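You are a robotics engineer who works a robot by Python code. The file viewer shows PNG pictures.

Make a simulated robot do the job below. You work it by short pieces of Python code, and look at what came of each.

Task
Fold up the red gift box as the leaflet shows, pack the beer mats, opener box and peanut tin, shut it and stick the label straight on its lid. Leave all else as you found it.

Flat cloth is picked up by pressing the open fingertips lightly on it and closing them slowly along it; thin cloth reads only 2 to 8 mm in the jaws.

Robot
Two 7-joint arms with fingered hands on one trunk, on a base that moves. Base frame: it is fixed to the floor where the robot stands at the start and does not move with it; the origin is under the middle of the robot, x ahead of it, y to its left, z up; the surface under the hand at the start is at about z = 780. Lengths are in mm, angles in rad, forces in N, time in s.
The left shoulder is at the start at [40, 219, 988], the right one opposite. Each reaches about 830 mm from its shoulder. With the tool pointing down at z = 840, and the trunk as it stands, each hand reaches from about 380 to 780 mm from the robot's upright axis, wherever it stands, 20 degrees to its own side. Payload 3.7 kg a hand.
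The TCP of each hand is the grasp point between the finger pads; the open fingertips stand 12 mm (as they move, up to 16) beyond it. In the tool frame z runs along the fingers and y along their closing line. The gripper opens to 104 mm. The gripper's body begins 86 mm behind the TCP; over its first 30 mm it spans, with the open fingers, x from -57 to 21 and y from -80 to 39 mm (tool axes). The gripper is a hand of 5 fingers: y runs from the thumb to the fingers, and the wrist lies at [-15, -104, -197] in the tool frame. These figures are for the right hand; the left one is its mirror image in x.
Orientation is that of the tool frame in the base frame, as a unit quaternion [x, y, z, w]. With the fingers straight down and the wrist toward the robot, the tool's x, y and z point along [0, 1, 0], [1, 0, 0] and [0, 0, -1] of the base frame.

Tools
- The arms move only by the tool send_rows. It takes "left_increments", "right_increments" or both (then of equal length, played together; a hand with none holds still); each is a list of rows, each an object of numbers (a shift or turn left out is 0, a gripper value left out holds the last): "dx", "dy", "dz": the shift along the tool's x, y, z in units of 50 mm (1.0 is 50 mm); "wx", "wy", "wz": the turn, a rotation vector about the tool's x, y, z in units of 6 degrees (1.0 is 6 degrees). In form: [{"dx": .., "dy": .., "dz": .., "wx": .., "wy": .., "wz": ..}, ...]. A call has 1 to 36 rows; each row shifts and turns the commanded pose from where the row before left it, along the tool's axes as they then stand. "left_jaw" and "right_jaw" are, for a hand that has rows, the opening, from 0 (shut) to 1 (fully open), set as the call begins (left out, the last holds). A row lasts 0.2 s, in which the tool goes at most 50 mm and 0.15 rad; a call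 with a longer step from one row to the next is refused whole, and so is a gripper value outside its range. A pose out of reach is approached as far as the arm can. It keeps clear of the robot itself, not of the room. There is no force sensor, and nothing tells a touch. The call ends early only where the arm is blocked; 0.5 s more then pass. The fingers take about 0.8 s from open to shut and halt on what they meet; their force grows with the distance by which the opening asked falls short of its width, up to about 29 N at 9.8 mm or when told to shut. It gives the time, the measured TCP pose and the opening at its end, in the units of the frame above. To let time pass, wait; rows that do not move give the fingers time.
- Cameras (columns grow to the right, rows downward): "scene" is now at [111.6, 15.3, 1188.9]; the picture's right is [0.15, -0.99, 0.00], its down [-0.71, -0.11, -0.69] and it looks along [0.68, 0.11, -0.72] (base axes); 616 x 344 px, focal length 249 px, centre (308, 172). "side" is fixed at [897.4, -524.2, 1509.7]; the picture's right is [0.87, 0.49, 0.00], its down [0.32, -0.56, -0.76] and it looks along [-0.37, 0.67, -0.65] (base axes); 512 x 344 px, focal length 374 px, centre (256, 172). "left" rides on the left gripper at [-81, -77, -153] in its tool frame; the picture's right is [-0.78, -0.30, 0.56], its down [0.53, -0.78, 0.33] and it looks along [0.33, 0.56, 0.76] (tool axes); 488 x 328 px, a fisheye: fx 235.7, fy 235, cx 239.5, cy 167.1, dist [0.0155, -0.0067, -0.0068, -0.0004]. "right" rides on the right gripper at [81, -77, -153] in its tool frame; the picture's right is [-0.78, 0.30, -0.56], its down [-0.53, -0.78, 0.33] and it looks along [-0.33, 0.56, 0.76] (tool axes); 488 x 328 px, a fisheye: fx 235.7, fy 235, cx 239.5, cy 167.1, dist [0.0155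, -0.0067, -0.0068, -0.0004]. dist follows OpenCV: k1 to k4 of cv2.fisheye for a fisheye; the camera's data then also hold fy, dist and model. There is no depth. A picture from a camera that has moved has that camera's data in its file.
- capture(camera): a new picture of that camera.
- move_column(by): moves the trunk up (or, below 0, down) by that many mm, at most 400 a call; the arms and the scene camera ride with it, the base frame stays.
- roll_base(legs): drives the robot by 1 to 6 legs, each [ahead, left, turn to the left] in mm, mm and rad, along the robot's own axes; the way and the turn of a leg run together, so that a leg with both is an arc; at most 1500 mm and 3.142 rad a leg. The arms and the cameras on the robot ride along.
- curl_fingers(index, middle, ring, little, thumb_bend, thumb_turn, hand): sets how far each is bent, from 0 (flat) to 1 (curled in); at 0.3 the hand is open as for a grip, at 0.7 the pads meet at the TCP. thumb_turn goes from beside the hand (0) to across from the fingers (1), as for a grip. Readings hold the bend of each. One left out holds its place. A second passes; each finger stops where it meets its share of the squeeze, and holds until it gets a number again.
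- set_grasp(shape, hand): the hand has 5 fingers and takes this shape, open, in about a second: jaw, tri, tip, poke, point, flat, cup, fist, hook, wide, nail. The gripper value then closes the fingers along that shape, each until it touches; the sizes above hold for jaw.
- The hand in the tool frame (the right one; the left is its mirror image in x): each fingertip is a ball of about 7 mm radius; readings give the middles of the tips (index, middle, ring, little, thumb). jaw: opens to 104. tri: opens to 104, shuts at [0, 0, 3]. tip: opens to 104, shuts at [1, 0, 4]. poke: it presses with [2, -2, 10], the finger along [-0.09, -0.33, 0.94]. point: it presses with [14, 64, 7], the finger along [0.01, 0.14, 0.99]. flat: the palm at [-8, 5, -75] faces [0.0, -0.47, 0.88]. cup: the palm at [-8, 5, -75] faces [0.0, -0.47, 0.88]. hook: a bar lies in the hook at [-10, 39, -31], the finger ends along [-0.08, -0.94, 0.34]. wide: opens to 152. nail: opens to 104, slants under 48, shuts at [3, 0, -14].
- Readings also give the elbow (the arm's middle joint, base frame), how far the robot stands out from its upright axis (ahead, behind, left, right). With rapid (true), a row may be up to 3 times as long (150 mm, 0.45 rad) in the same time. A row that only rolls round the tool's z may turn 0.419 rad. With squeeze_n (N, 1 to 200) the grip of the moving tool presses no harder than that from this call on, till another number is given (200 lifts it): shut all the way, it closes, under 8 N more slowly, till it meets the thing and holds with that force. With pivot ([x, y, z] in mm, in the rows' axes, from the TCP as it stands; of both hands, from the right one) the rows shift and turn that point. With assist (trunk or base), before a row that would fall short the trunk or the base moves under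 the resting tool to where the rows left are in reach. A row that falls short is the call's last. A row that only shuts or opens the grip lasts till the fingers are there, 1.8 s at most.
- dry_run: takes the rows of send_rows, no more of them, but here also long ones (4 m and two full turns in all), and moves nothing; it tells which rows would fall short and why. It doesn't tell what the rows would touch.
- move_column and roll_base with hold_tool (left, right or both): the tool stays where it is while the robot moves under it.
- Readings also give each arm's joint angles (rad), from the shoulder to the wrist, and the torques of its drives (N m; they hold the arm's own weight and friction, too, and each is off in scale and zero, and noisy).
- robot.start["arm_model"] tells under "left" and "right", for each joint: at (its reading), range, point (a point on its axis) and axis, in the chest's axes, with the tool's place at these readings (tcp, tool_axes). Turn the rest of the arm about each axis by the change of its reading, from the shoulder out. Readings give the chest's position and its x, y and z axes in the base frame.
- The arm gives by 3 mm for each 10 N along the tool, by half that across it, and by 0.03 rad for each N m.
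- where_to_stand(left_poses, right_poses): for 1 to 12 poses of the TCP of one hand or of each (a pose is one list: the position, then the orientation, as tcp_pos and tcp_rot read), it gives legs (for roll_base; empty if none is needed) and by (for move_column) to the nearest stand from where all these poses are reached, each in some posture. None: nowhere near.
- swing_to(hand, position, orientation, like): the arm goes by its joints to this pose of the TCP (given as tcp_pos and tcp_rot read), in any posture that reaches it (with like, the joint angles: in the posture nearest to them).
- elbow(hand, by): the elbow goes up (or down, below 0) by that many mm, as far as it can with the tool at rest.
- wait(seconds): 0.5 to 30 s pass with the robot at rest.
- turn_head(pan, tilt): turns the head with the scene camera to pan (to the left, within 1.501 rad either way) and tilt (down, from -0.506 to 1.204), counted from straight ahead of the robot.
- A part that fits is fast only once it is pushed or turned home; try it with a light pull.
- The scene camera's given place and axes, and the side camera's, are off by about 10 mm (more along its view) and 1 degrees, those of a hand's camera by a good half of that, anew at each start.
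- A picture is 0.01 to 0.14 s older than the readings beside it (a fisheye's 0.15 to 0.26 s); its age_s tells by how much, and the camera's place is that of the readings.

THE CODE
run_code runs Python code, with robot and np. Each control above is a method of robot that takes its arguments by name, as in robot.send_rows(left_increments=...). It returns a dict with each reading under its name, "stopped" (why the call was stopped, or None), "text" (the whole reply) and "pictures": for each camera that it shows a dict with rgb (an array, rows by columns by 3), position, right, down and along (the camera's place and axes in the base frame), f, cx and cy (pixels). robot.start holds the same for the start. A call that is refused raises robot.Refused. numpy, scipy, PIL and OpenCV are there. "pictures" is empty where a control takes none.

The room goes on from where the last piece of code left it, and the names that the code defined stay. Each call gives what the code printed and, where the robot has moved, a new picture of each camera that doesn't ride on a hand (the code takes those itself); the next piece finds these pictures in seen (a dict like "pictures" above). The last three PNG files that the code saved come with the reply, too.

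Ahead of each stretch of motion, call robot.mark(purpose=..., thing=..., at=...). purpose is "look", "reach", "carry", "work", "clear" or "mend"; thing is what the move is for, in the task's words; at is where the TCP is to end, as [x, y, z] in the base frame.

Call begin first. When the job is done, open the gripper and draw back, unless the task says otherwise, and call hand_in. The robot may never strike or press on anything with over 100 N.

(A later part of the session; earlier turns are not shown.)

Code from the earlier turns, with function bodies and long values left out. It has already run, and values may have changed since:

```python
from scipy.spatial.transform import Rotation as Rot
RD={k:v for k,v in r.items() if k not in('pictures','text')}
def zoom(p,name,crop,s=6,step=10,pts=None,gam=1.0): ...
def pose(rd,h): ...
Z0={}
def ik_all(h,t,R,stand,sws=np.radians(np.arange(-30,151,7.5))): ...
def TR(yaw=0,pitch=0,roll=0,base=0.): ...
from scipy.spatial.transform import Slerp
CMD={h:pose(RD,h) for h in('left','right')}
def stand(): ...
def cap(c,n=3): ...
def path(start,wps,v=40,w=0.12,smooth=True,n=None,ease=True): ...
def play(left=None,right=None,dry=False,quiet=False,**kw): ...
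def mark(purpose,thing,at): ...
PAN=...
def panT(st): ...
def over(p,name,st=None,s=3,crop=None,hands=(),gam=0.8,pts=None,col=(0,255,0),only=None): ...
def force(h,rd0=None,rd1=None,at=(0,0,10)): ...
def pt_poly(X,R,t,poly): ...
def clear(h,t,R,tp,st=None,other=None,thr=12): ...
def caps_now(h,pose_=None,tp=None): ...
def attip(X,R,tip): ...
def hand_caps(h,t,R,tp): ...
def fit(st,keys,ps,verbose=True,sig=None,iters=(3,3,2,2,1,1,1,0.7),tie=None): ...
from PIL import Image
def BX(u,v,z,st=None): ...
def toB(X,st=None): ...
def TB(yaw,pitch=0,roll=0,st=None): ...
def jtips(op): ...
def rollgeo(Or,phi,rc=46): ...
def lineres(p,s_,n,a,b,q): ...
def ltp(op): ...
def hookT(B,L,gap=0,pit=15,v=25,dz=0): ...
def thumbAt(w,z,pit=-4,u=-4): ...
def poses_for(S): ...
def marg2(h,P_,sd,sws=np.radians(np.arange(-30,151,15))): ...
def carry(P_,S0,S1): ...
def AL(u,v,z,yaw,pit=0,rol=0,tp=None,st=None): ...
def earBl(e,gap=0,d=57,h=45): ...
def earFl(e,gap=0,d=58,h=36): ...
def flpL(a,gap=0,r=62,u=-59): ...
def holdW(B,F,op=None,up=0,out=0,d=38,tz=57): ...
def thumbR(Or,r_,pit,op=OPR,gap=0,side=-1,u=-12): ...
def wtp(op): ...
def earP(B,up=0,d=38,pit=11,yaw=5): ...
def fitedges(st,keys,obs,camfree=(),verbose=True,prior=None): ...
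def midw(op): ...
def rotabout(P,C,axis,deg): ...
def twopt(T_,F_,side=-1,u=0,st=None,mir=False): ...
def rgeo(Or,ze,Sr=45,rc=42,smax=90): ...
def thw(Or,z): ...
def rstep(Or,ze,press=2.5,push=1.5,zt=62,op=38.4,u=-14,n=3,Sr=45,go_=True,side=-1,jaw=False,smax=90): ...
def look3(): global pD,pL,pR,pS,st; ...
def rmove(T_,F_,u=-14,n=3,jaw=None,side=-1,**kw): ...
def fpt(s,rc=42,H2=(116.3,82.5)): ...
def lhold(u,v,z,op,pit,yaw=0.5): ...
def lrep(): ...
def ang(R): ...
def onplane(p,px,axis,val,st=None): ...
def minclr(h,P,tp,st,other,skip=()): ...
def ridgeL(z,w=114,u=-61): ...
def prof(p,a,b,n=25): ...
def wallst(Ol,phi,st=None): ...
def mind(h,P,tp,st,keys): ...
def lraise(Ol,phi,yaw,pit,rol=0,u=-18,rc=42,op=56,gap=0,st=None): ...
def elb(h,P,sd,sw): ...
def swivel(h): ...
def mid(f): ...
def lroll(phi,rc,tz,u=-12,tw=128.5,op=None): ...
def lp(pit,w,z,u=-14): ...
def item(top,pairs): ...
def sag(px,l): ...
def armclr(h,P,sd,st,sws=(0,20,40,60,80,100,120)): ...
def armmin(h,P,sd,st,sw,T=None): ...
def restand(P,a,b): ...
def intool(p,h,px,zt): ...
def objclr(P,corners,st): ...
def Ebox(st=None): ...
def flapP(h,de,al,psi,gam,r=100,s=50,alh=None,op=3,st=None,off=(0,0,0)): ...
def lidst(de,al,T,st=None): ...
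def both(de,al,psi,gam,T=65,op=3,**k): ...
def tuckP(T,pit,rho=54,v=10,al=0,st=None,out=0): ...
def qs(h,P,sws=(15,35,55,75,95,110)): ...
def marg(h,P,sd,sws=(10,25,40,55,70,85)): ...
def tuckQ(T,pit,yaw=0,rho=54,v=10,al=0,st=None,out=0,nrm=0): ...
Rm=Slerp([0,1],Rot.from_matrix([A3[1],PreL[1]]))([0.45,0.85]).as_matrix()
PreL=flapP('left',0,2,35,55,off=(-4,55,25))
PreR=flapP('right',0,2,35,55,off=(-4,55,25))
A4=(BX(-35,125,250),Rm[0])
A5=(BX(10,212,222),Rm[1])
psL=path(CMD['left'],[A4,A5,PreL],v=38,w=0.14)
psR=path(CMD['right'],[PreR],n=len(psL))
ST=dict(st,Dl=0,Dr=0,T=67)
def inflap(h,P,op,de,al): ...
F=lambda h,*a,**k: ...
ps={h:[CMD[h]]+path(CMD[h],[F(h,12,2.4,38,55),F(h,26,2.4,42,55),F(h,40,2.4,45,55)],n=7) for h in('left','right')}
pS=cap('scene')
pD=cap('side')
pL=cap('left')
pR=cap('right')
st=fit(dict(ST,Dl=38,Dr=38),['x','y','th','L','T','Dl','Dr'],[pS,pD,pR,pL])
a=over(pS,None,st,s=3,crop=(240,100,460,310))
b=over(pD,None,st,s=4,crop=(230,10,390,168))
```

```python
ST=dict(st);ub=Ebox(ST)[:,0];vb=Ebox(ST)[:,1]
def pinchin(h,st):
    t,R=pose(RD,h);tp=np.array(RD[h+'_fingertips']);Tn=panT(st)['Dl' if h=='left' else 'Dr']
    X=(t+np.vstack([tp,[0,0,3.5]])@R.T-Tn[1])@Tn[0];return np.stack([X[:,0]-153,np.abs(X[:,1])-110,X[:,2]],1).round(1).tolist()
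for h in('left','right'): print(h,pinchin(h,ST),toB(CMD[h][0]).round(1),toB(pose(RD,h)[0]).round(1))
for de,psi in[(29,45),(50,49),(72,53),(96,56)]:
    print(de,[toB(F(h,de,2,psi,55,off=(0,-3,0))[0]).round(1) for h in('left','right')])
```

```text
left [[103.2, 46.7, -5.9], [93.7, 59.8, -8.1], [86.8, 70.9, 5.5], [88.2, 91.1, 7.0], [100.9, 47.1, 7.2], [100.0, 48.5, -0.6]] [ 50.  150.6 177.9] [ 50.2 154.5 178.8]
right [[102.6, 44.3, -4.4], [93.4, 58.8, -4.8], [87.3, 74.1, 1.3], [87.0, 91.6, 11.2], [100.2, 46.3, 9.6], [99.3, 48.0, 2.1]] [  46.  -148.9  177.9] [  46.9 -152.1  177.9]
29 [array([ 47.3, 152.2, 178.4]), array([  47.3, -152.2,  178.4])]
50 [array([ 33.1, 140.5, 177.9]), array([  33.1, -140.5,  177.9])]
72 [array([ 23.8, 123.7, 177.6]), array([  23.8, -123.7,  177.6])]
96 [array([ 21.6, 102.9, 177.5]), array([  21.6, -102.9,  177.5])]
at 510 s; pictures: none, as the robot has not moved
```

```python
OFF={'left':(1.5,-3,0),'right':(-0.5,-3,0)}
FF=lambda h,de,al,psi,**k:flapP(h,de,al,psi,55,s=48,off=OFF[h],**k)
ps={h:path(CMD[h],[FF(h,50,2,49),FF(h,66,2,52),FF(h,82,2,55),FF(h,96,2,57)],n=9) for h in('left','right')}
mark('work','dust flaps of the lid',ps['left'][-1][0])
r=play(left=ps['left'],right=ps['right'])
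pS=cap('scene');pD=cap('side');pL=cap('left');pR=cap('right')
st=fit(dict(ST,Dl=93,Dr=93),['x','y','th','L','T','Dl','Dr'],[pS,pD,pR,pL])
a=over(pS,None,st,s=3,crop=(240,100,460,310));b=over(pD,None,st,s=4,crop=(230,10,390,168))
Image.fromarray(np.hstack([a,b[:a.shape[0]]])).save('a.png')
over(pL,'b.png',st,s=2);over(pR,'c.png',st,s=2);print(force('left'),force('right'))
for h in('left','right'): print(h,pinchin(h,st))
```

```text
left [473.4 550.8 958.9] err [-0.8  3.3  0.3] [0.2 0.1 0.8] w 3.7 elbow [105.7, 545.9, 953.4] q [0.475, 0.105, -0.644, 1.901, -0.419, -1.752, 1.796] tau [10.82, -4.56, -0.49, 5.45, 0.36, 1.53, -0.1]
right [575.8 362.5 960.2] err [ 3.6 -3.6  0.6] [-0.2 -0.5 -1.1] w 4.3 elbow [308.8, 69.3, 961.5] q [0.499, 0.223, -0.602, 1.904, -0.206, -1.581, 1.67] tau [10.4, -5.68, 0.78, 5.53, 1.58, 1.51, -0.06]
t 512.0 wallgap 311 chest [16.9, 247.9, 1225.0]
{'x': 500.5, 'y': 445.7, 'th': 28.2, 'L': -0.7, 'T': 67.6, 'Dl': 97.2, 'Dr': 93.1}
[-3.   6.2 -0.4] [ 2.6 -9.3  4.4]
left [[100.0, 40.1, -2.6], [93.0, 54.5, -10.7], [83.5, 67.3, -16.6], [84.7, 80.5, -30.3], [99.6, 55.3, 8.8], [97.9, 50.3, 0.2]]
right [[100.9, 39.9, -6.0], [92.5, 51.7, -11.5], [85.1, 64.2, -22.0], [84.7, 81.8, -30.5], [101.1, 52.5, 6.9], [98.2, 48.5, -1.3]]
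at 512 s; pictures: scene, side, a.png, b.png, c.png
```

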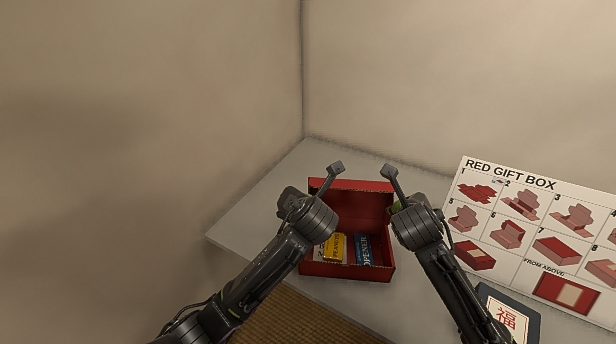

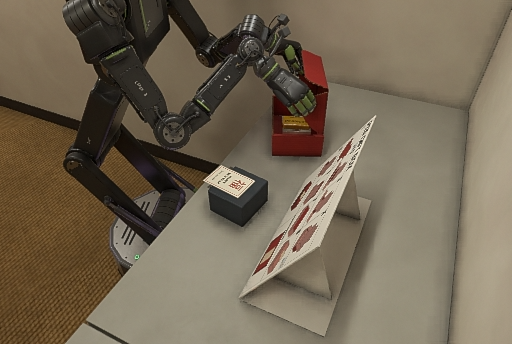

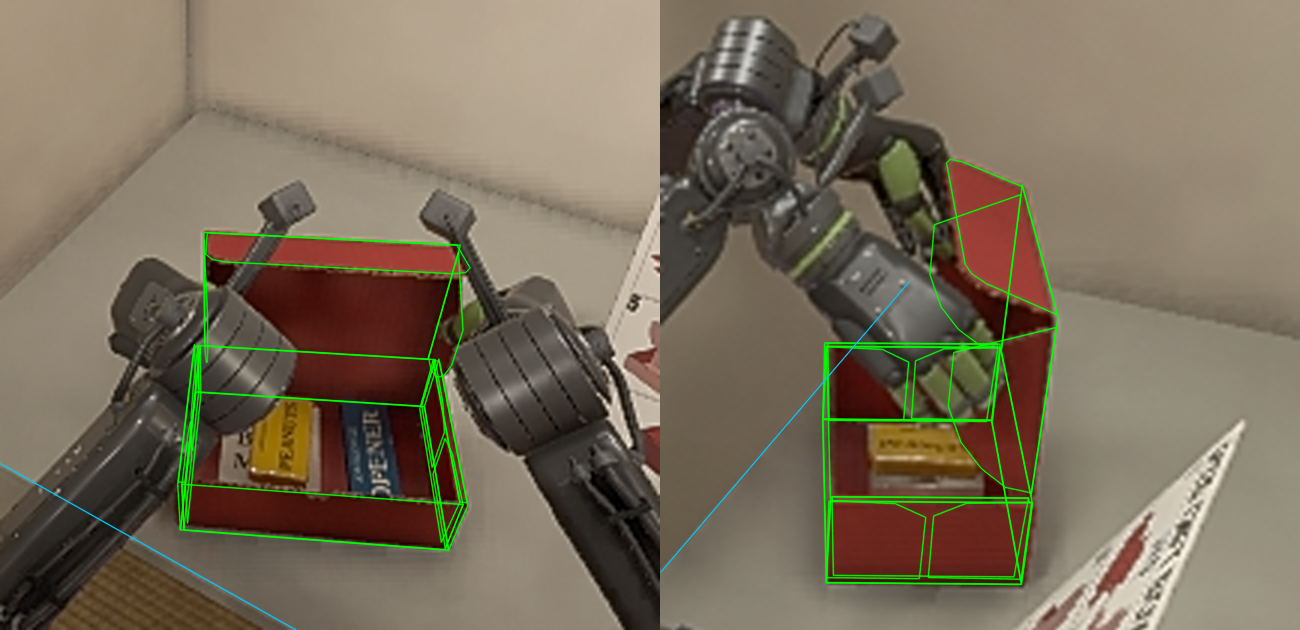

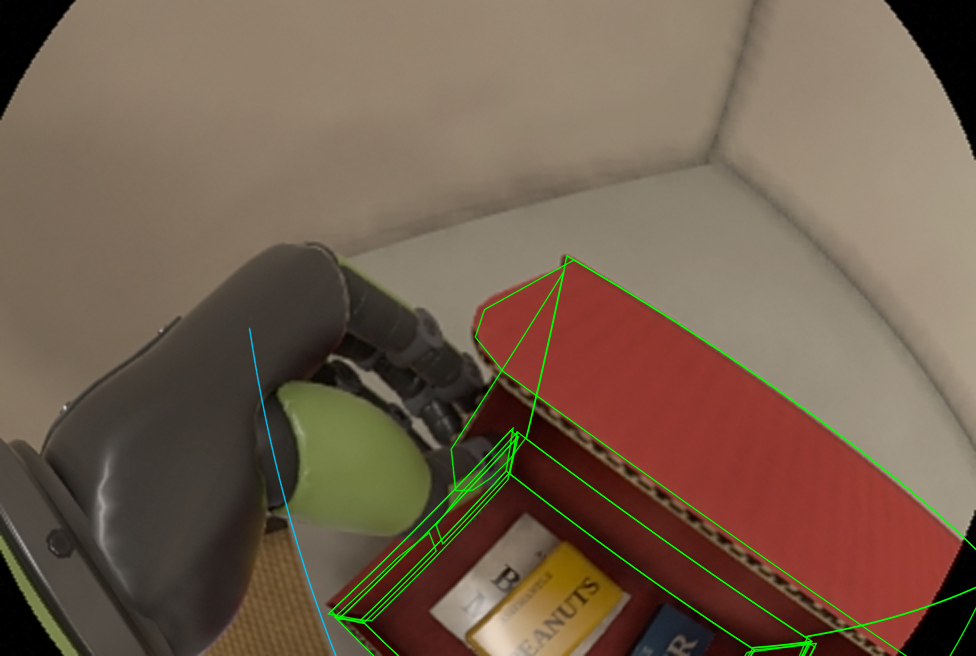

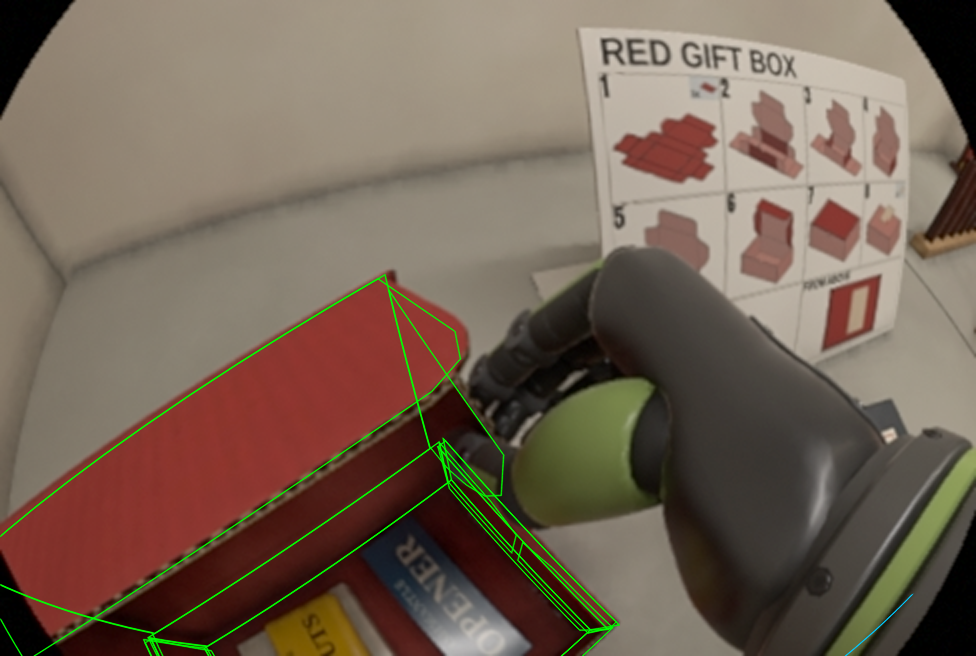

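```python
ST=dict(st);ub=Ebox(ST)[:,0];vb=Ebox(ST)[:,1]
HING=BX(76.5,0,76.5)
def lidturn(h,P0,dal,dalh,pre=0,out=0,al0=-0.7):
    sg=1 if h=='left' else -1
    X=P0[0]+P0[1]@np.array([0,0,3.5]);Q=Rot.from_rotvec(-vb*np.radians(dal)).as_matrix();d=Q@(X-HING);dr=d-vb*(d@vb);X=HING+d-pre*dr/np.linalg.norm(dr)+sg*out*vb
    return attip(X,Rot.from_rotvec(-vb*np.radians(dalh)).as_matrix()@P0[1],[0,0,3.5])
sd=stand();P0={h:CMD[h] for h in('left','right')}
for dal,dalh in[(0,0),(20,20),(35,35),(42,40),(42,36),(46,40),(46,46)]:
    s_=lidst(93,dal-0.7,67);print(dal,dalh)
    for h in('left','right'):
        P=lidturn(h,P0[h],dal,dalh,2.5,1);tp=np.array(RD[h+'_fingertips'])
        print('  ',h,toB(P[0]).round(),'wr',toB(P[0]+P[1]@Z0[h]['wt']).round(),'tipz',[round(toB(P[0]+P[1]@q)[2]) for q in tp],clear(h,*P,tp,s_,thr=12),'|',marg(h,P,sd)[:30],armclr(h,P,sd,s_,sws=(20,40)))
print(swivel('left'),swivel('right'))
```

```text
0 0
   left [ 26. 102. 175.] wr [-141.   81.  323.] tipz [174, 168, 158, 160, 174] f0/Dl:-8 f1/Dl:-4 f2/Dl:1 ft/Dl:6 | 0.36 0.26 0.20 0.18 0.20 0.27  20:124T 40:124T
   right [  27. -106.  175.] wr [-140.  -89.  322.] tipz [175, 167, 160, 159, 176] f0/Dr:-6 f1/Dr:-1 ft/Dr:2 f2/Dr:10 pt/Dr:12 | 0.41 0.45 0.42 0.42 0.45 0.51  20:105disp 40:92disp
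20 20
   left [ -4. 102. 152.] wr [-212.   81.  233.] tipz [155, 144, 130, 127, 150] f0/Dl:-8 f1/Dl:-4 f2/Dl:1 ft/Dl:6 | 0.47 0.55 0.40 0.28 0.19 0.08  20:124T 40:124T
   right [  -4. -106.  152.] wr [-212.  -89.  234.] tipz [156, 144, 133, 126, 152] f0/Dr:-6 f1/Dr:-1 ft/Dr:2 f2/Dr:10 pt/Dr:12 | 0.51 0.53 0.53 0.53 0.45 0.23  20:123T 40:108disp
35 35
   left [-21. 102. 129.] wr [-243.   81.  153.] tipz [135, 120, 105, 98, 127] f0/Dl:-8 f1/Dl:-4 f2/Dl:1 ft/Dl:6 | 0.53 0.49 0.40 0.27 0.12  --   20:124T 40:124T
   right [ -21. -106.  129.] wr [-242.  -89.  154.] tipz [135, 121, 108, 97, 128] f0/Dr:-6 f1/Dr:-1 ft/Dr:2 f2/Dr:10 pt/Dr:12 | 0.55 0.59 0.46 0.33 0.18 0.02  20:115table 40:104disp
42 40
   left [-27. 102. 116.] wr [-250.   81.  122.] tipz [123, 108, 92, 84, 114] f0/Dl:-8 f1/Dl:-4 f2/Dl:1 f3/Sl:2 f3/Ol:2 ft/Dl:6 f3/eFl:6 | 0.38 0.34 0.27 0.17 0.04  --   20:121T 40:121T
   right [ -26. -106.  117.] wr [-249.  -89.  122.] tipz [123, 109, 95, 84, 116] f0/Dr:-6 f1/Dr:-1 ft/Dr:2 f3/Sr:5 f3/Or:5 f2/Sr:10 f2/Or:10 | 0.43 0.37 0.29 0.19 0.08  --   20:87table 40:87table
42 36
   left [-27. 102. 117.] wr [-249.   81.  138.] tipz [123, 108, 93, 85, 115] f0/Dl:-8 f1/Dl:-4 f2/Dl:1 f3/Sl:3 f3/Ol:3 ft/Dl:6 f2/Sl:7 | 0.50 0.43 0.34 0.23 0.08  --   20:117T 40:117T
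   right [ -26. -106.  117.] wr [-248.  -89.  138.] tipz [123, 109, 96, 85, 116] f0/Dr:-6 f1/Dr:-1 ft/Dr:2 f3/Sr:6 f3/Or:6 f2/Dr:10 f2/Sr:10 | 0.56 0.51 0.40 0.28 0.14  --   20:102table 40:102table
46 40
   left [-29. 102. 109.] wr [-252.   81.  115.] tipz [116, 101, 85, 77, 107] f0/Dl:-8 f1/Dl:-4 f2/Sl:-1 f3/Ol:-1 f3/Sl:-1 f2/Il:-0 f2/Ol:1 | 0.36 0.32 0.25 0.15 0.02  --   20:117T 40:117T
   right [ -29. -106.  110.] wr [-252.  -89.  115.] tipz [116, 102, 88, 77, 109] f0/Dr:-6 f1/Dr:-1 ft/Dr:2 f2/Sr:3 f2/Or:3 f3/Or:4 f3/Sr:4 | 0.39 0.34 0.26 0.17 0.06  --   20:81table 40:81table
46 46
   left [-30. 102. 109.] wr [-252.   81.   91.] tipz [117, 101, 85, 75, 107] f0/Dl:-8 f1/Dl:-4 f2/Sl:-1 f2/Il:-1 f3/Ol:-1 f3/Sl:-0 f2/Ol:0 | 0.19 0.18 0.14 0.07  --   --   20:104table 40:104table
   right [ -29. -106.  110.] wr [-251.  -89.   91.] tipz [117, 102, 88, 75, 108] f0/Dr:-6 f1/Dr:-1 ft/Dr:2 f2/Sr:3 f2/Or:3 f3/Or:4 f3/Sr:4 | 0.11 0.13 0.10 0.05  --   --   20:59table 40:59table
24 27
at 512 s; pictures: none, as the robot has not moved
```

```python
ps={h:path(CMD[h],[lidturn(h,P0[h],a,b,c,d) for a,b,c,d in[(6,6,2.5,0),(15,15,2.5,0),(24,23.5,2.5,0),(33,31,2.5,0.7),(41,37,2.5,1.2)]],n=10) for h in('left','right')}
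mark('work','lid with its dust flaps',ps['left'][-1][0])
r=play(left=ps['left'],right=ps['right'])
pS=cap('scene');pD=cap('side');pL=cap('left');pR=cap('right')
st=fit(dict(ST,Dl=93,Dr=93,L=39),['x','y','th','L','T','Dl','Dr','pitch'],[pS,pD,pR,pL])
a=over(pS,None,st,s=3,crop=(240,100,460,310));b=over(pD,None,st,s=4,crop=(230,10,390,168))
Image.fromarray(np.hstack([a,b[:a.shape[0]]])).save('a.png')
zoom(pL,'b.png',(0,0,488,328),2,0,gam=0.7);over(pR,'c.png',st,s=2,gam=0.7);print(force('left'),force('right'))
for h in('left','right'): print(h,pinchin(h,st))
```

```text
left [428.  528.3 902.7] err [-0.6  4.2  3.4] [ 0.1 -0.5  0.7] w 2.9 elbow [-9.3, 553.2, 919.9] q [0.157, 0.281, -0.958, 1.759, -1.215, -1.347, 2.604] tau [6.63, -3.11, -0.81, 6.41, -1.39, 1.57, -0.1]
right [530.3 336.5 904.2] err [ 2.7 -4.   3.4] [ 0.3 -0.5 -1.1] w 2.6 elbow [198.1, -16.7, 924.3] q [0.051, 0.347, -0.73, 1.815, -1.19, -0.941, 2.55] tau [4.35, -0.93, 0.23, 5.48, -0.21, 1.66, -0.12]
t 514.4 wallgap 297 chest [14.9, 247.3, 1224.9]
{'x': 503.9, 'y': 449.5, 'th': 27.8, 'L': 38.7, 'T': 65.4, 'Dl': 95.6, 'Dr': 89.9, 'pitch': 2.1}
[-1.9  6.5 -1.3] [-0.  -6.8  5.1]
left [[100.0, 38.9, -3.1], [92.6, 54.6, -9.1], [84.1, 68.1, -14.7], [86.3, 81.6, -28.0], [98.3, 55.6, 11.6], [97.1, 49.7, 1.6]]
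right [[99.5, 38.1, -5.3], [91.4, 52.4, -11.7], [85.0, 65.9, -21.6], [85.8, 83.8, -29.2], [98.1, 52.5, 6.4], [96.9, 48.4, -1.7]]
at 514 s; pictures: scene, side, a.png, b.png, c.png
```

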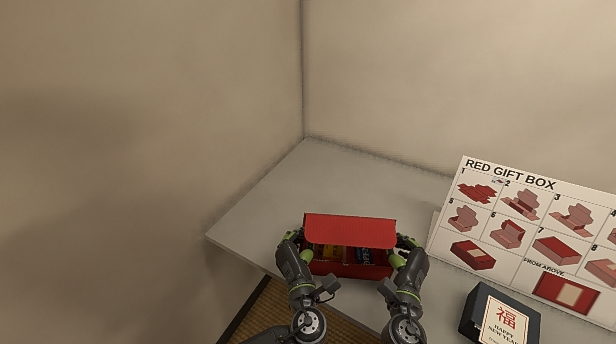

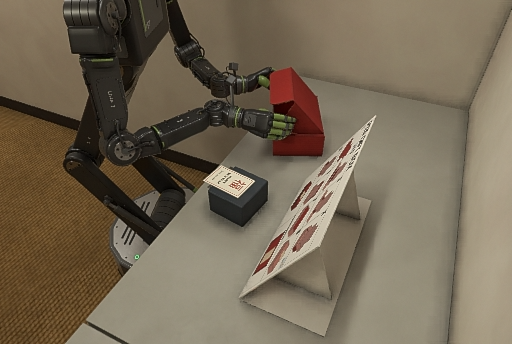

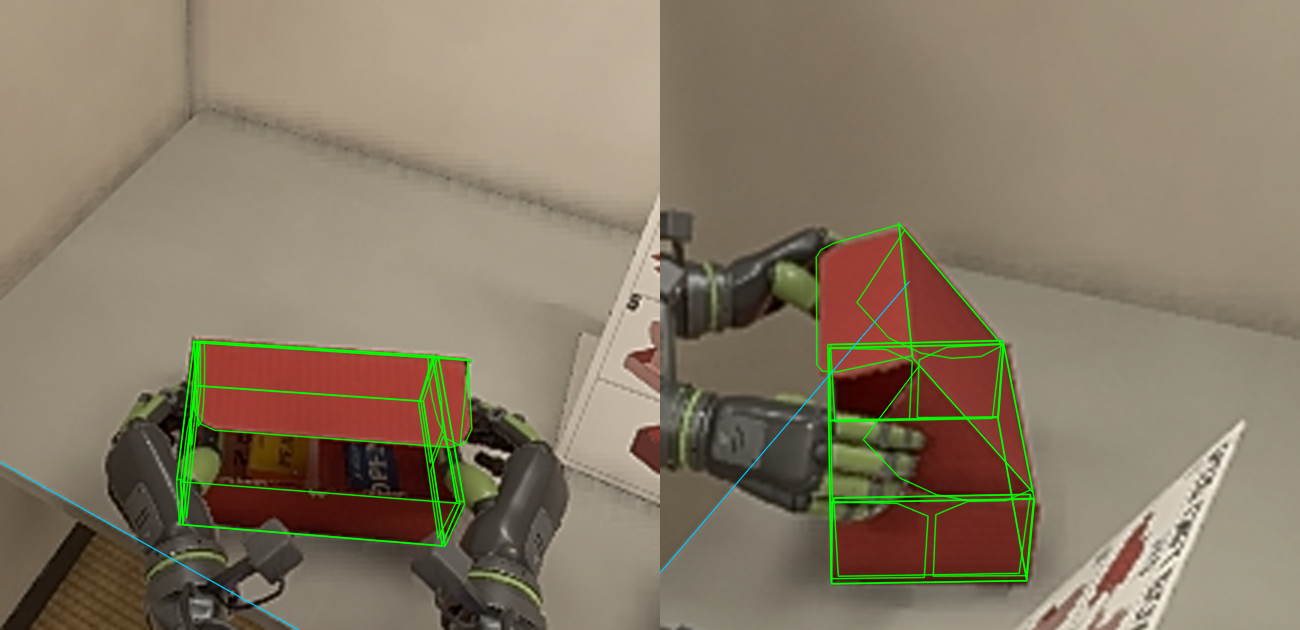

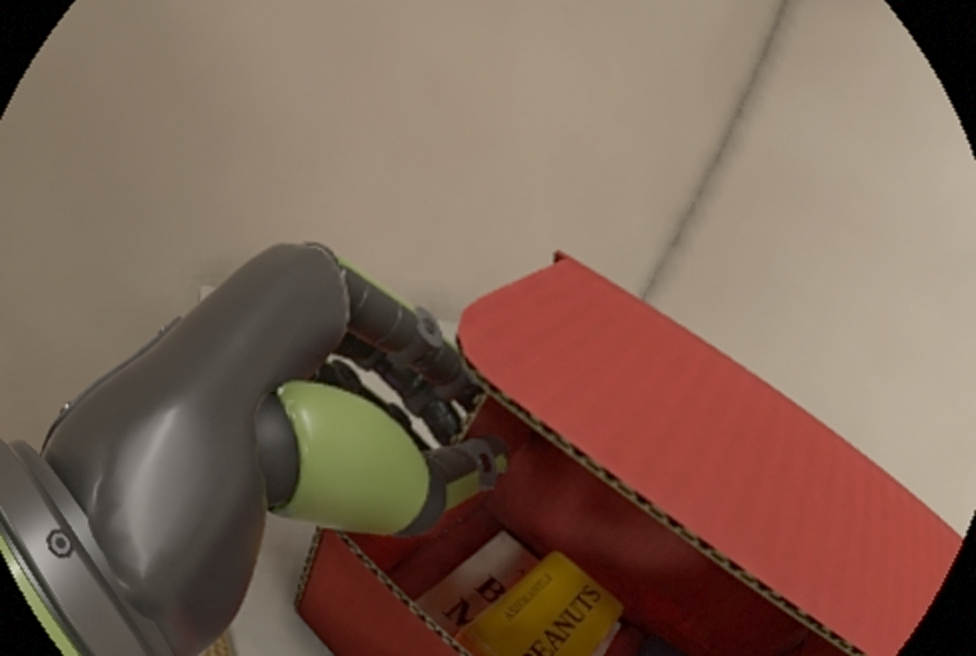

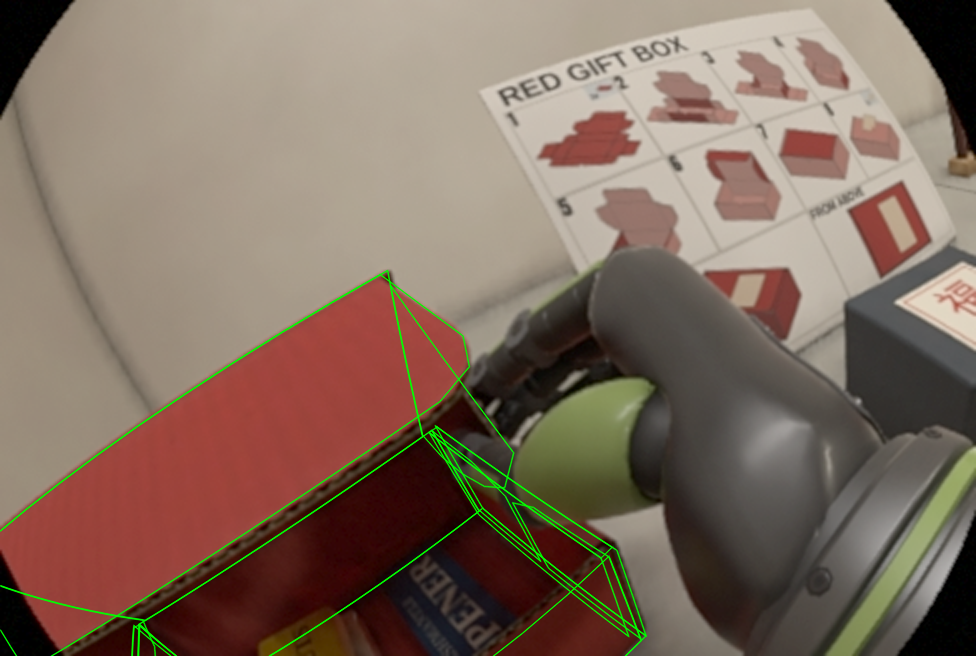

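```python
pD=cap('side',6);pL=cap('left',5);pR=cap('right',5)
zoom(pD,'a.png',(262,60,342,165),9,0,gam=0.6)
zoom(pL,'b.png',(130,160,330,328),5,0,gam=0.55);zoom(pR,'c.png',(150,160,350,328),5,0,gam=0.55)
```

```text
at 514 s; pictures: a.png, b.png, c.png
```

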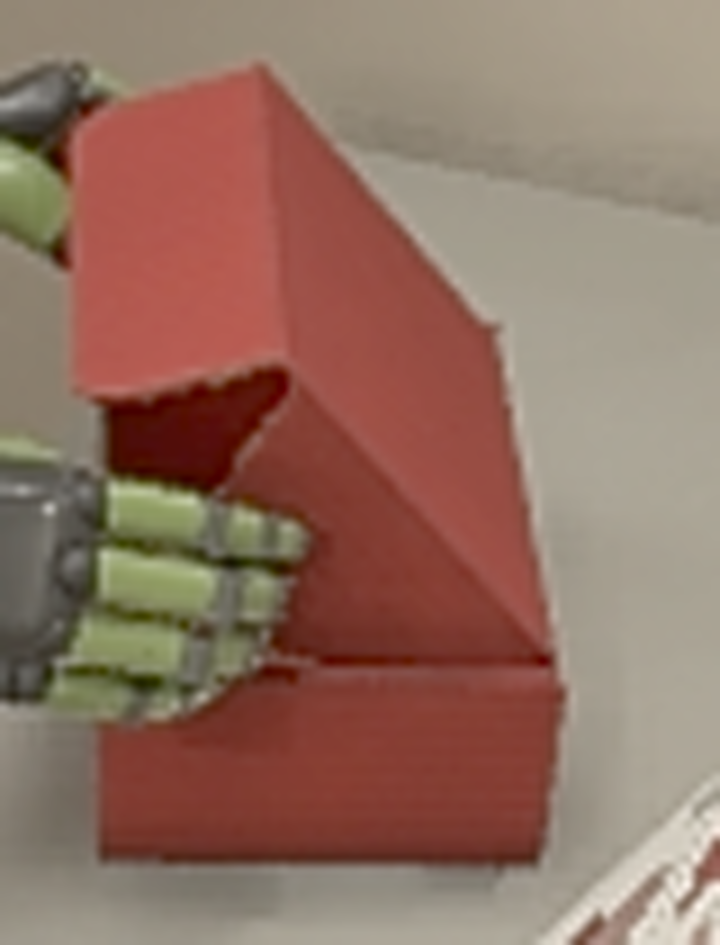

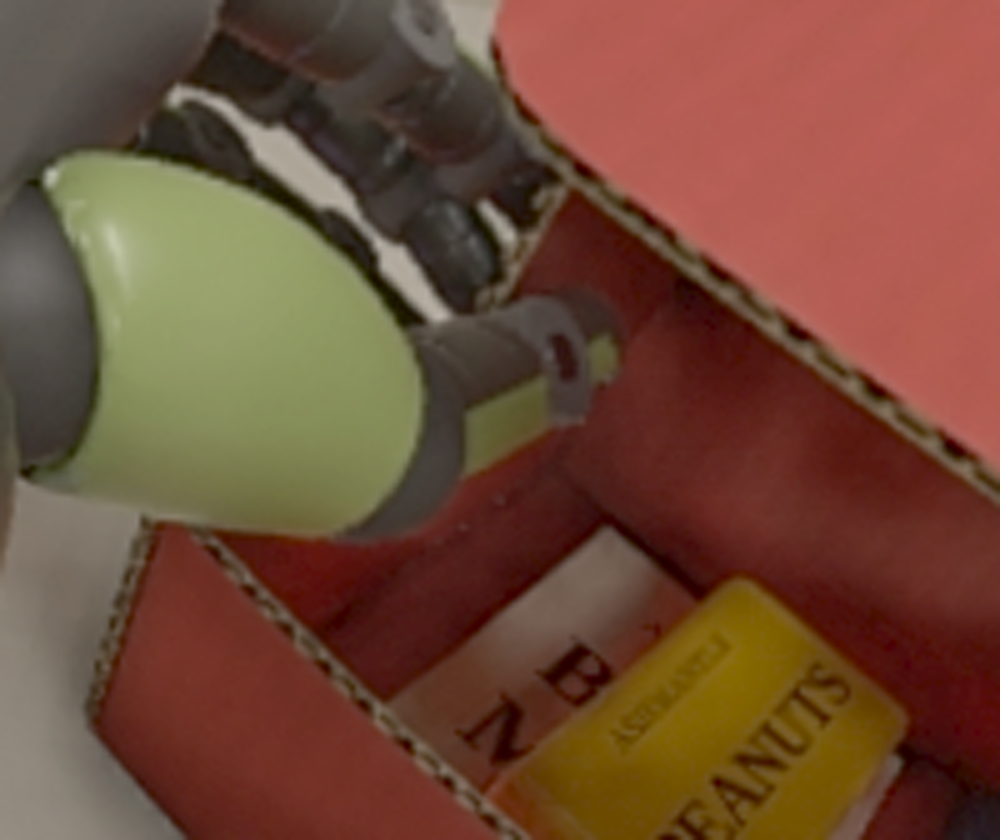

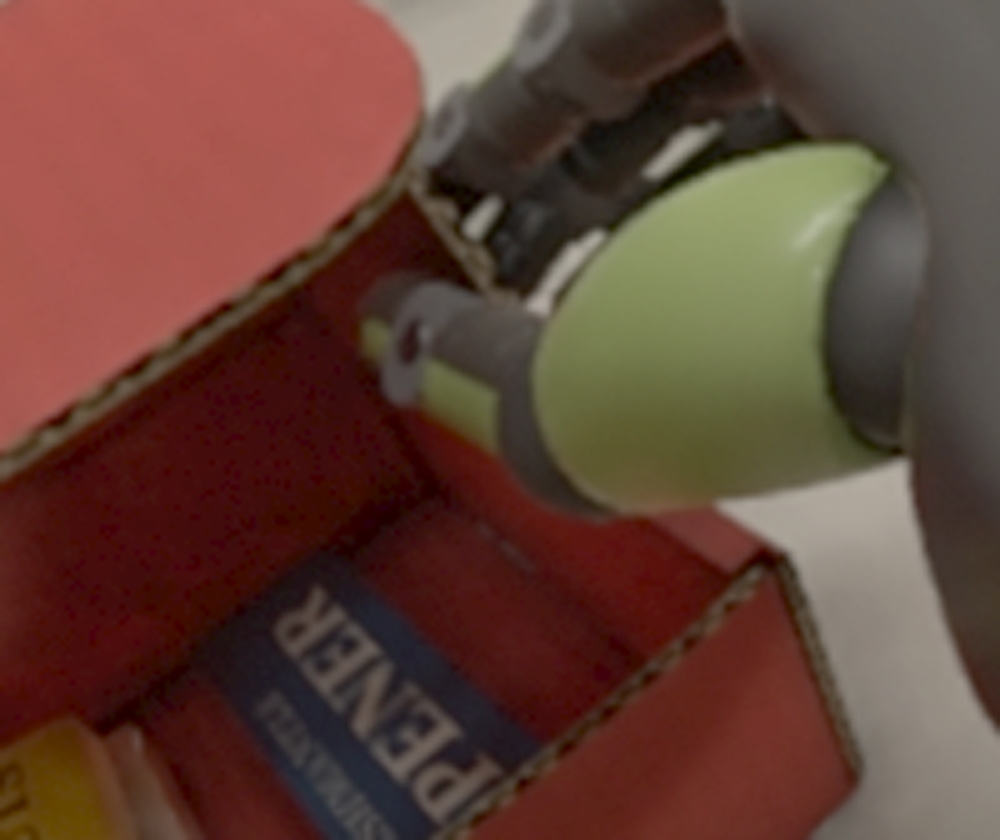

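```python
st2=fit(dict(st,pitch=0),['x','y','th','L','T'],[pS,pD,pR,pL]);st3=fit(dict(st,pitch=0),['x','y','th','L','T','pitch'],[pS,pD])
SB=dict(st2,Dl=90,Dr=90);sd=stand();res=[]
def backP(yaw,pit,rol,op,v=40,z=48,gap=0.,st=None):
    st=st or SB;R=Ebox(st)@Rot.from_euler('y',np.radians(rol)).as_matrix()@TR(yaw,pit,0);tp=ltp(op);Rb=Ebox(st).T@R
    q=tp@Rb.T;i=np.argmin(q[:,0]);return attip(BX(78+7+gap,v,z,st),R,tp[i]),i
for yaw in(-45,-60,-75,-90):
  for pit in(10,25,40):
    for rol in(0,15):
        P,i=backP(yaw,pit,rol,0);T_=panT(dict(SB,L=28))
        m=minclr('left',P,ltp(0),dict(SB,L=28),[],skip=('f0','f1','ft'))
        print(yaw,pit,rol,i,'wr',toB(P[0]+P[1]@Z0['left']['wt']).round(),'clr',round(m[0]),m[1],'|',marg('left',P,sd)[:30],armclr('left',P,sd,dict(SB,L=28),sws=(20,40,60)))
```

```text
{'x': 500.1, 'y': 447.7, 'th': 28.1, 'L': 39.3, 'T': 66.9}
{'x': 504.1, 'y': 449.2, 'th': 27.8, 'L': 40.7, 'T': 63.5, 'pitch': 0.5}
-45 10 0 4 wr [  5. 144. 228.] clr -29 ('wrist', 'L') | 0.40 0.53 0.64 0.73 0.79 0.82  20:-8L 40:-8L 60:-8L
-45 10 15 4 wr [ 54. 144. 243.] clr -12 ('pt', 'L') | 0.37 0.47 0.56 0.63 0.68 0.69  20:14L 40:17L 60:19L
-45 25 0 4 wr [-25. 174. 189.] clr -26 ('wrist', 'Dl') | 0.44 0.58 0.71 0.81 0.88 0.91  20:19Dl 40:19Dl 60:19Dl
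-45 25 15 4 wr [ 15. 174. 213.] clr -20 ('cam', 'T') | 0.43 0.56 0.67 0.76 0.82 0.84  20:17L 40:17L 60:17L
-45 40 0 4 wr [-47. 196. 140.] clr -16 ('palm', 'L') | 0.47 0.60 0.73 0.83  --  0.26  20:39Dl 40:39Dl 60:39Dl
-45 40 15 4 wr [-18. 196. 171.] clr -18 ('pt', 'L') | 0.46 0.60 0.72 0.82 0.88 0.91  20:38Dl 40:38Dl 60:38Dl
-60 10 0 4 wr [ 34. 162. 228.] clr -20 ('cam', 'L') | 0.41 0.52 0.62 0.70 0.76 0.78  20:15L 40:15L 60:15L
-60 10 15 4 wr [ 83. 162. 236.] clr -8 ('pt', 'L') | 0.37 0.44 0.51 0.56 0.58 0.58  20:32L 40:36L 60:39L
-60 25 0 4 wr [ 13. 198. 189.] clr -17 ('pt', 'L') | 0.46 0.58 0.69 0.78 0.84 0.53  20:41Dl 40:41Dl 60:41Dl
-60 25 15 4 wr [ 52. 198. 203.] clr -18 ('pt', 'L') | 0.44 0.54 0.63 0.70 0.75 0.55  20:49L 40:49L 60:49L
-60 40 0 4 wr [ -2. 225. 140.] clr -17 ('palm', 'Dl') | 0.48 0.60 0.70 0.53 0.10  --   20:68Dl 40:68Dl 60:68Dl
-60 40 15 4 wr [ 24. 225. 159.] clr -18 ('pt', 'L') | 0.48 0.58 0.68 0.75 0.40  --   20:68Dl 40:68Dl 60:68Dl
-75 10 0 0 wr [ 69. 187. 227.] clr -12 ('pt', 'L') | 0.42 0.51 0.59 0.65 0.70 0.72  20:46L 40:49L 60:52L
-75 10 15 0 wr [116. 187. 225.] clr -2 ('pt', 'L') |  --   --   --   --   --   --  
-75 25 0 0 wr [ 58. 227. 183.] clr -18 ('pt', 'B') | 0.47 0.56 0.63 0.69 0.59 0.27  20:74L 40:74L 60:74L
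-75 25 15 0 wr [ 94. 227. 186.] clr -12 ('pt', 'L') |  --   --   --   --   --   --  
-75 40 0 0 wr [ 51. 255. 130.] clr -18 ('pt', 'Dl') | 0.43 0.43 0.43 0.43 0.16  --   20:86table 40:86table 60:86table
-75 40 15 0 wr [ 73. 255. 137.] clr -17 ('pt', 'B') |  --   --   --   --   --   --  
-90 10 0 0 wr [107. 186. 227.] clr -2 ('p0', 'L') |  --   --   --   --   --   --  
-90 10 15 0 wr [153. 186. 215.] clr 7 ('p0', 'L') |  --   --   --   --   --   --  
-90 25 0 0 wr [107. 228. 183.] clr -5 ('pt', 'B') |  --   --   --   --   --   --  
-90 25 15 0 wr [142. 228. 173.] clr 2 ('pt', 'B') |  --   --   --   --   --   --  
-90 40 0 0 wr [107. 257. 130.] clr -5 ('pt', 'B') |  --   --   --   --   --   --  
-90 40 15 0 wr [128. 257. 122.] clr -2 ('pt', 'B') |  --   --   --   --   --   --
at 514 s; pictures: none, as the robot has not moved
```

```python
import itertools,time
t0=time.time();res=[];Rnow=CMD['left'][1];sA=dict(SB,L=28);TA=panT(sA);keys=['L','T','Dl','B','Ol','Sl','F']
def clr2(h,P,tp,T,keys,skip=()):
    m=(99,None)
    for a,b,r_,n in hand_caps(h,*P,tp):
        X=np.linspace(a,b,7)
        d=X[:,2].min()-780.5-r_
        if d<m[0]: m=(d,(n,'table'))
        for k in keys:
            if (n,k) in skip: continue
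            d=pt_poly(X,*T[k],PAN[k][3]).min()-1.5-r_
            if d<m[0]: m=(d,(n,k))
    return m
for yaw,pit,rol,op,v in itertools.product((-15,-30,-45,-60),(-20,0,20,40,55),(0,20,40,60),(104,),(70,90)):
    R=TB(0,0,0,SB);R=Ebox(SB)@Rot.from_euler('z',np.radians(yaw)).as_matrix()@Rot.from_euler('x',-np.radians(rol)).as_matrix()@TR(0,pit,0)
    tp=ltp(op);q=tp@(Ebox(SB).T@R).T;i=np.argmin(q[:3,0]);P=attip(BX(85,v,58,SB),R,tp[i])
    m=clr2('left',P,tp,TA,keys,skip=[('f0','B'),('f1','B'),('f2','B'),('f3','B')])
    if m[0]>3:
        ik=ik_all('left',*P,sd,sws=np.radians([25,45,65]));mg=max([x[3] for x in ik],default=-1)
        res.append((yaw,pit,rol,op,v,int(i),round(m[0]),m[1],round(mg,2),round(np.degrees(Rot.from_matrix(Rnow.T@R).magnitude())),toB(P[0]+R@Z0['left']['wt']).round().tolist()))
for x in res:
    if x[8]>0.15: print(x)
print(time.time()-t0)
```

```text
(-15, -20, 20, 104, 90, 0, 5, ('f0', 'L'), np.float64(0.86), 102, [31.0, 214.0, 280.0])
(-15, -20, 40, 104, 90, 0, 7, ('f0', 'L'), np.float64(0.93), 99, [49.0, 281.0, 231.0])
(-15, -20, 60, 104, 70, 0, 6, ('ft', 'Ol'), np.float64(0.52), 99, [61.0, 308.0, 162.0])
(-15, -20, 60, 104, 90, 0, 9, ('f0', 'L'), np.float64(0.49), 99, [62.0, 328.0, 162.0])
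(-30, -20, 20, 104, 70, 0, 5, ('f0', 'L'), np.float64(0.81), 113, [64.0, 204.0, 280.0])
(-30, -20, 20, 104, 90, 0, 5, ('f0', 'L'), np.float64(0.8), 113, [64.0, 224.0, 280.0])
(-30, -20, 40, 104, 70, 0, 8, ('f0', 'L'), np.float64(0.46), 112, [99.0, 264.0, 231.0])
(-30, -20, 40, 104, 90, 0, 8, ('f0', 'L'), np.float64(0.45), 112, [99.0, 284.0, 231.0])
(-30, 0, 40, 104, 70, 0, 4, ('f0', 'L'), np.float64(0.97), 94, [17.0, 279.0, 198.0])
(-30, 0, 40, 104, 90, 0, 4, ('f0', 'L'), np.float64(0.99), 94, [17.0, 299.0, 198.0])
(-30, 0, 60, 104, 90, 0, 7, ('f0', 'L'), np.float64(0.63), 94, [37.0, 333.0, 140.0])
(-45, -20, 20, 104, 70, 0, 5, ('f0', 'L'), np.float64(0.64), 125, [99.0, 205.0, 280.0])
(-45, -20, 20, 104, 90, 0, 5, ('f0', 'L'), np.float64(0.66), 125, [99.0, 225.0, 280.0])
(-45, 0, 40, 104, 70, 0, 6, ('f0', 'L'), np.float64(0.62), 108, [73.0, 290.0, 198.0])
(-45, 0, 40, 104, 90, 0, 6, ('f0', 'L'), np.float64(0.6), 108, [73.0, 310.0, 198.0])
(-45, 20, 60, 104, 90, 0, 6, ('f0', 'L'), np.float64(0.59), 90, [18.0, 337.0, 106.0])
(-60, 0, 20, 104, 70, 0, 3, ('f0', 'L'), np.float64(0.72), 122, [81.0, 258.0, 239.0])
(-60, 0, 20, 104, 90, 0, 3, ('f0', 'L'), np.float64(0.72), 122, [81.0, 278.0, 239.0])
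(-60, 20, 40, 104, 70, 0, 5, ('f0', 'L'), np.float64(0.33), 105, [63.0, 315.0, 146.0])
(-60, 20, 40, 104, 90, 0, 5, ('f0', 'L'), np.float64(0.27), 105, [63.0, 335.0, 146.0])
(-60, 40, 60, 104, 90, 0, 4, ('f0', 'Ol'), np.float64(0.31), 87, [4.0, 338.0, 64.0])
6.308486223220825
at 514 s; pictures: none, as the robot has not moved
```

```python
def backQ(yaw=-28,pit=-12,rol=42,op=104,v=76,z=56,gap=0.,st=None,off=(0,0,0)):
    st=st or SB;R=Ebox(st)@Rot.from_euler('z',np.radians(yaw)).as_matrix()@Rot.from_euler('x',-np.radians(rol)).as_matrix()@TR(0,pit,0)
    return attip(BX(85+gap+off[0],v+off[1],z+off[2],st),R,ltp(op)[0])
def lid2(a,n,al):
    c,s=np.cos(np.radians(al)),np.sin(np.radians(al));return np.array([76.5-(150-a)*s+n*c,76.5+(150-a)*c+n*s])
def Cgrip(al,T,rho=38,nf=8.5,op=46,v=52,st=None,back=0):
    st=st or SB;tp=jtips(op);th=tp[4];fi=(tp[0]+tp[1])/2;D=np.linalg.norm((fi-th)[1:]);t=np.radians(T)
    A=np.array([-np.cos(t)*rho-np.sin(t)*(8.5+back),-np.sin(t)*rho+np.cos(t)*(8.5+back)]);B=np.array([A[0]+np.sqrt(D**2-(nf-A[1])**2),nf])
    Xa=lid2(*A,al);Xb=lid2(*B,al);pit=np.degrees(np.arctan2(Xb[1]-Xa[1],Xb[0]-Xa[0])+np.arctan2((fi-th)[2],(fi-th)[1]))
    return attip(BX(Xa[0],v,Xa[1],st),TB(0,pit,0,st),th),pit,B[0]
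Bk=backQ();print('back',[toB(Bk[0]+Bk[1]@q).round().tolist() for q in ltp(104)],clear('left',*Bk,ltp(104),dict(SB,L=28),thr=15),marg('left',Bk,sd),armclr('left',Bk,sd,SB,sws=(20,40,60)))
oth=caps_now('left',Bk,ltp(104))
for al,T,nf in[(30,66,12),(39,66,12),(40,90,11),(45,104,10),(50,112,8.5),(60,112,8.5),(70,112,8.5)]:
    P,pit,a=Cgrip(al,T,nf=nf);print(al,T,'pit',round(pit),'a',round(a),toB(P[0]).round(),clear('right',*P,jtips(46),dict(SB,L=al,T=T),oth,thr=20),'|',marg('right',P,sd)[:30])
```

```text
back [[86.0, 78.0, 56.0], [91.0, 88.0, 44.0], [100.0, 101.0, 35.0], [112.0, 122.0, 39.0], [-7.0, 152.0, 71.0]] f0/B:0 f1/B:6 f0/L:8 f2/B:14 0.55 0.65 0.75 0.80 0.80 0.64  Ez@25 [ 147.  620. 1017.] 20:107wall 40:107wall 60:107wall
30 66 pit -14 a 20 [ -6.  54. 206.] ft/T:-1 f1/L:4 f0/L:4 f2/L:7 f0/T:15 f1/T:15 f2/T:15 | 0.09 0.12 0.18 0.28 0.40 0.54 
39 66 pit -5 a 20 [-25.  54. 192.] ft/T:-1 f1/L:4 f0/L:4 f2/L:7 f0/T:15 f1/T:15 f2/T:15 | 0.14 0.17 0.21 0.29 0.40 0.54 
40 90 pit 5 a 28 [-23.  54. 179.] ft/T:-1 f1/L:3 f0/L:3 f2/L:6 f3/L:14 f3/T:18 | 0.18 0.30 0.31 0.35 0.43 0.54 
45 104 pit 9 a 37 [-25.  54. 162.] ft/T:-1 f1/L:2 f0/L:2 f2/L:5 f3/L:13 | 0.22 0.36 0.38 0.40 0.46 0.54 
50 112 pit 11 a 45 [-28.  54. 148.] ft/T:-1 f1/L:0 f0/L:0 f2/L:3 f3/L:12 | 0.24 0.38 0.43 0.44 0.48 0.55 
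60 112 pit 21 a 45 [-38.  54. 129.] ft/T:-1 f1/L:0 f0/L:0 f2/L:3 f3/L:12 | 0.32 0.45 0.55 0.50 0.48 0.50 
70 112 pit 31 a 45 [-46.  54. 108.] ft/T:-1 f1/L:0 f0/L:0 f2/L:3 ft/F:4 f3/L:12 | 0.39 0.51 0.60 0.57 0.50 0.44
at 514 s; pictures: none, as the robot has not moved
```

```python
zb=np.array([0,0,1.])
def thumbP(al,T,rho,pit,back=0,op=46,v=52,st=None):
    t=np.radians(T);X=lid2(-np.cos(t)*rho-np.sin(t)*(8.5+back),-np.sin(t)*rho+np.cos(t)*(8.5+back),al)
    return attip(BX(X[0],v,X[1],st or SB),TB(0,pit,0,st or SB),jtips(op)[4])
sh=lambda P,du,dv,dz:(P[0]+du*ub+dv*vb+dz*zb,P[1])
mixR=lambda A,B,f:Slerp([0,1],Rot.from_matrix([A,B]))(f).as_matrix()
L0,R0=CMD['left'],CMD['right'];PreC=thumbP(36,66,46,12,back=34);PreB=backQ(off=(20,22,22))
L1=sh(L0,-46,10,9);R1=sh(R0,-46,-10,9)
c1L=[L0,sh(L0,0,3,2)]+path(sh(L0,0,3,2),[L1],n=3);c1R=[R0,sh(R0,0,-3,2)]+path(sh(R0,0,-3,2),[R1],n=3)
wL=[(BX(-72,175,140),mixR(L0[1],PreB[1],0.25)),(BX(-5,190,125),mixR(L0[1],PreB[1],0.65)),PreB]
wR=[(BX(-125,-105,160),mixR(R0[1],PreC[1],0.2)),(BX(-118,-45,238),mixR(R0[1],PreC[1],0.62)),PreC]
c2L=path(L1,wL,v=38,w=0.14);c2R=path(R1,wR,v=38,w=0.14);n=max(len(c2L),len(c2R));c2L=path(L1,wL,v=38,w=0.14,n=n);c2R=path(R1,wR,v=38,w=0.14,n=n)
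def mc(h,P,tp,oth):
    a=minclr(h,P,tp,dict(SB,L=39),oth);b=minclr(h,P,tp,dict(SB,L=29),[]);return f'{a[0]:.0f}{a[1]} {b[0]:.0f}{b[1]}'.replace("'","")
for i,(a,b) in enumerate(zip(c1L+c2L,c1R+c2R)):
    ol,orr=(30,30) if i<5 else (104,46)
    print(i,toB(a[0]).round(),mc('left',a,ltp(ol),caps_now('right',b,jtips(orr))),marg('left',a,sd)[:15],armclr('left',a,sd,SB,sws=(20,40)),'|',toB(b[0]).round(),mc('right',b,jtips(orr),[]),marg('right',b,sd)[:20])
r=play(left=c1L+c2L,right=c1R+c2R,dry=True)
```

```text
0 [-26. 102. 118.] -4(f0, Dl) -4(f0, Dl) 0.48 0.42 0.33  20:122T 40:122T | [ -26. -106.  119.] 3(f0, Dr) 3(f0, Dr) 0.56 0.48 0.38 0.26 
1 [-26. 105. 120.] -1(f0, Dl) -1(f0, Dl) 0.48 0.42 0.34  20:122T 40:122T | [ -26. -109.  121.] 6(f0, Dr) 6(f0, Dr) 0.56 0.49 0.38 0.27 
2 [-38. 107. 122.] 1(f0, Dl) 1(f0, Dl) 0.49 0.43 0.34  20:133T 40:133T | [ -37. -111.  123.] 7(ft, Dr) 8(f0, Dr) 0.57 0.49 0.39 0.27 
3 [-61. 111. 126.] 5(f0, Dl) 8(f0, Dl) 0.49 0.43 0.34  20:155T 40:155T | [ -60. -114.  126.] 12(f0, Dr) 14(f0, Dr) 0.58 0.49 0.39 0.27 
4 [-72. 112. 127.] 11(f0, Dl) 16(f0, Dl) 0.49 0.43 0.35  20:166T 40:166T | [ -72. -116.  128.] 17(f0, Dr) 20(f0, Dr) 0.55 0.49 0.39 0.28 
5 [-74. 125. 130.] 32(ft, F) 32(ft, F) 0.53 0.48 0.39  20:169T 40:169T | [ -85. -115.  134.] 28(f0, Dr) 28(f0, Dr) 0.48 0.48 0.46 0.35 
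6 [-76. 147. 136.] 42(ft, F) 42(ft, F) 0.41 0.41 0.41  20:180T 40:169wall | [-109. -110.  146.] 27(f0, T) 45(f0, Dr) 0.35 0.35 0.35 0.35 
7 [-75. 165. 139.] 47(ft, Ol) 47(ft, Ol) 0.33 0.33 0.33  20:191T 40:175wall | [-124. -105.  159.] 25(f0, T) 47(f0, T) 0.24 0.24 0.24 0.24 
8 [-70. 178. 140.] 53(ft, Ol) 53(ft, Ol) 0.31 0.31 0.31  20:199T 40:188wall | [-130. -100.  175.] 25(f0, T) 41(f0, T) 0.15 0.15 0.15 0.15 
9 [-61. 186. 139.] 57(ft, Ol) 57(ft, Ol) 0.33 0.33 0.33  20:204T 40:193wall | [-131.  -90.  194.] 32(f1, T) 37(f0, T) 0.07 0.07 0.07 0.07 
10 [-48. 192. 136.] 61(ft, Ol) 61(ft, Ol) 0.39 0.39 0.39  20:206wall 40:187wall | [-130.  -78.  212.] 41(f1, T) 38(f0, T) 0.02 0.02 0.02 0.02 
11 [-32. 195. 133.] 64(ft, Ol) 64(ft, Ol) 0.49 0.49 0.49  20:172wall 40:172wall | [-126.  -65.  228.] 51(f2, T) 40(f1, T)  --   --   --   --  
12 [-17. 194. 129.] 68(ft, Ol) 68(ft, Ol) 0.57 0.60 0.60  20:143wall 40:143wall | [-121.  -50.  237.] 57(f2, T) 42(f1, T) 0.02 0.02 0.02 0.02 
13 [ -4. 190. 125.] 61(f0, L) 59(f0, Dl) 0.61 0.73 0.73  20:121wall 40:121wall | [-113.  -36.  238.] 57(f2, T) 38(f1, T) 0.07 0.07 0.07 0.07 
14 [  8. 183. 119.] 48(f0, L) 46(f0, Dl) 0.63 0.81 0.88  20:103wall 40:103wall | [-100.  -19.  238.] 54(f1, T) 34(f1, T) 0.15 0.15 0.15 0.15 
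15 [ 23. 174. 111.] 34(f0, L) 32(f0, Dl) 0.60 0.76 0.93  20:90wall 40:90wall | [-84.   2. 239.] 49(f1, T) 32(f1, T) 0.26 0.23 0.20 0.20 
16 [ 38. 162. 102.] 17(f0, Ol) 17(f0, Ol) 0.54 0.68 0.83  20:81wall 40:81wall | [-64.  23. 239.] 43(f1, T) 29(f1, T) 0.25 0.21 0.19 0.20 
17 [ 54. 148.  91.] 16(f0, L) 16(f0, B) 0.52 0.62 0.74  20:78wall 40:78wall | [-45.  44. 239.] 39(f1, L) 20(ft, T) 0.18 0.21 0.19 0.22 
18 [ 62. 140.  85.] 20(f0, L) 20(f0, B) 0.52 0.61 0.69  20:79wall 40:79wall | [-35.  54. 239.] 38(ft, T) 19(ft, T) 0.15 0.21 0.20 0.23 
every row is in reach
left fingertips at the last pose, as now bent (base frame): [[499.0, 589.0, 865.0], [496.0, 604.0, 856.0], [492.0, 618.0, 846.0], [497.0, 637.0, 846.0], [479.0, 596.0, 867.0]]
right fingertips at the last pose, as now bent (base frame): [[450.0, 489.0, 1016.0], [455.0, 473.0, 1017.0], [463.0, 458.0, 1021.0], [465.0, 442.0, 1032.0], [436.0, 477.0, 1014.0]]
at 514 s; pictures: scene, side
```

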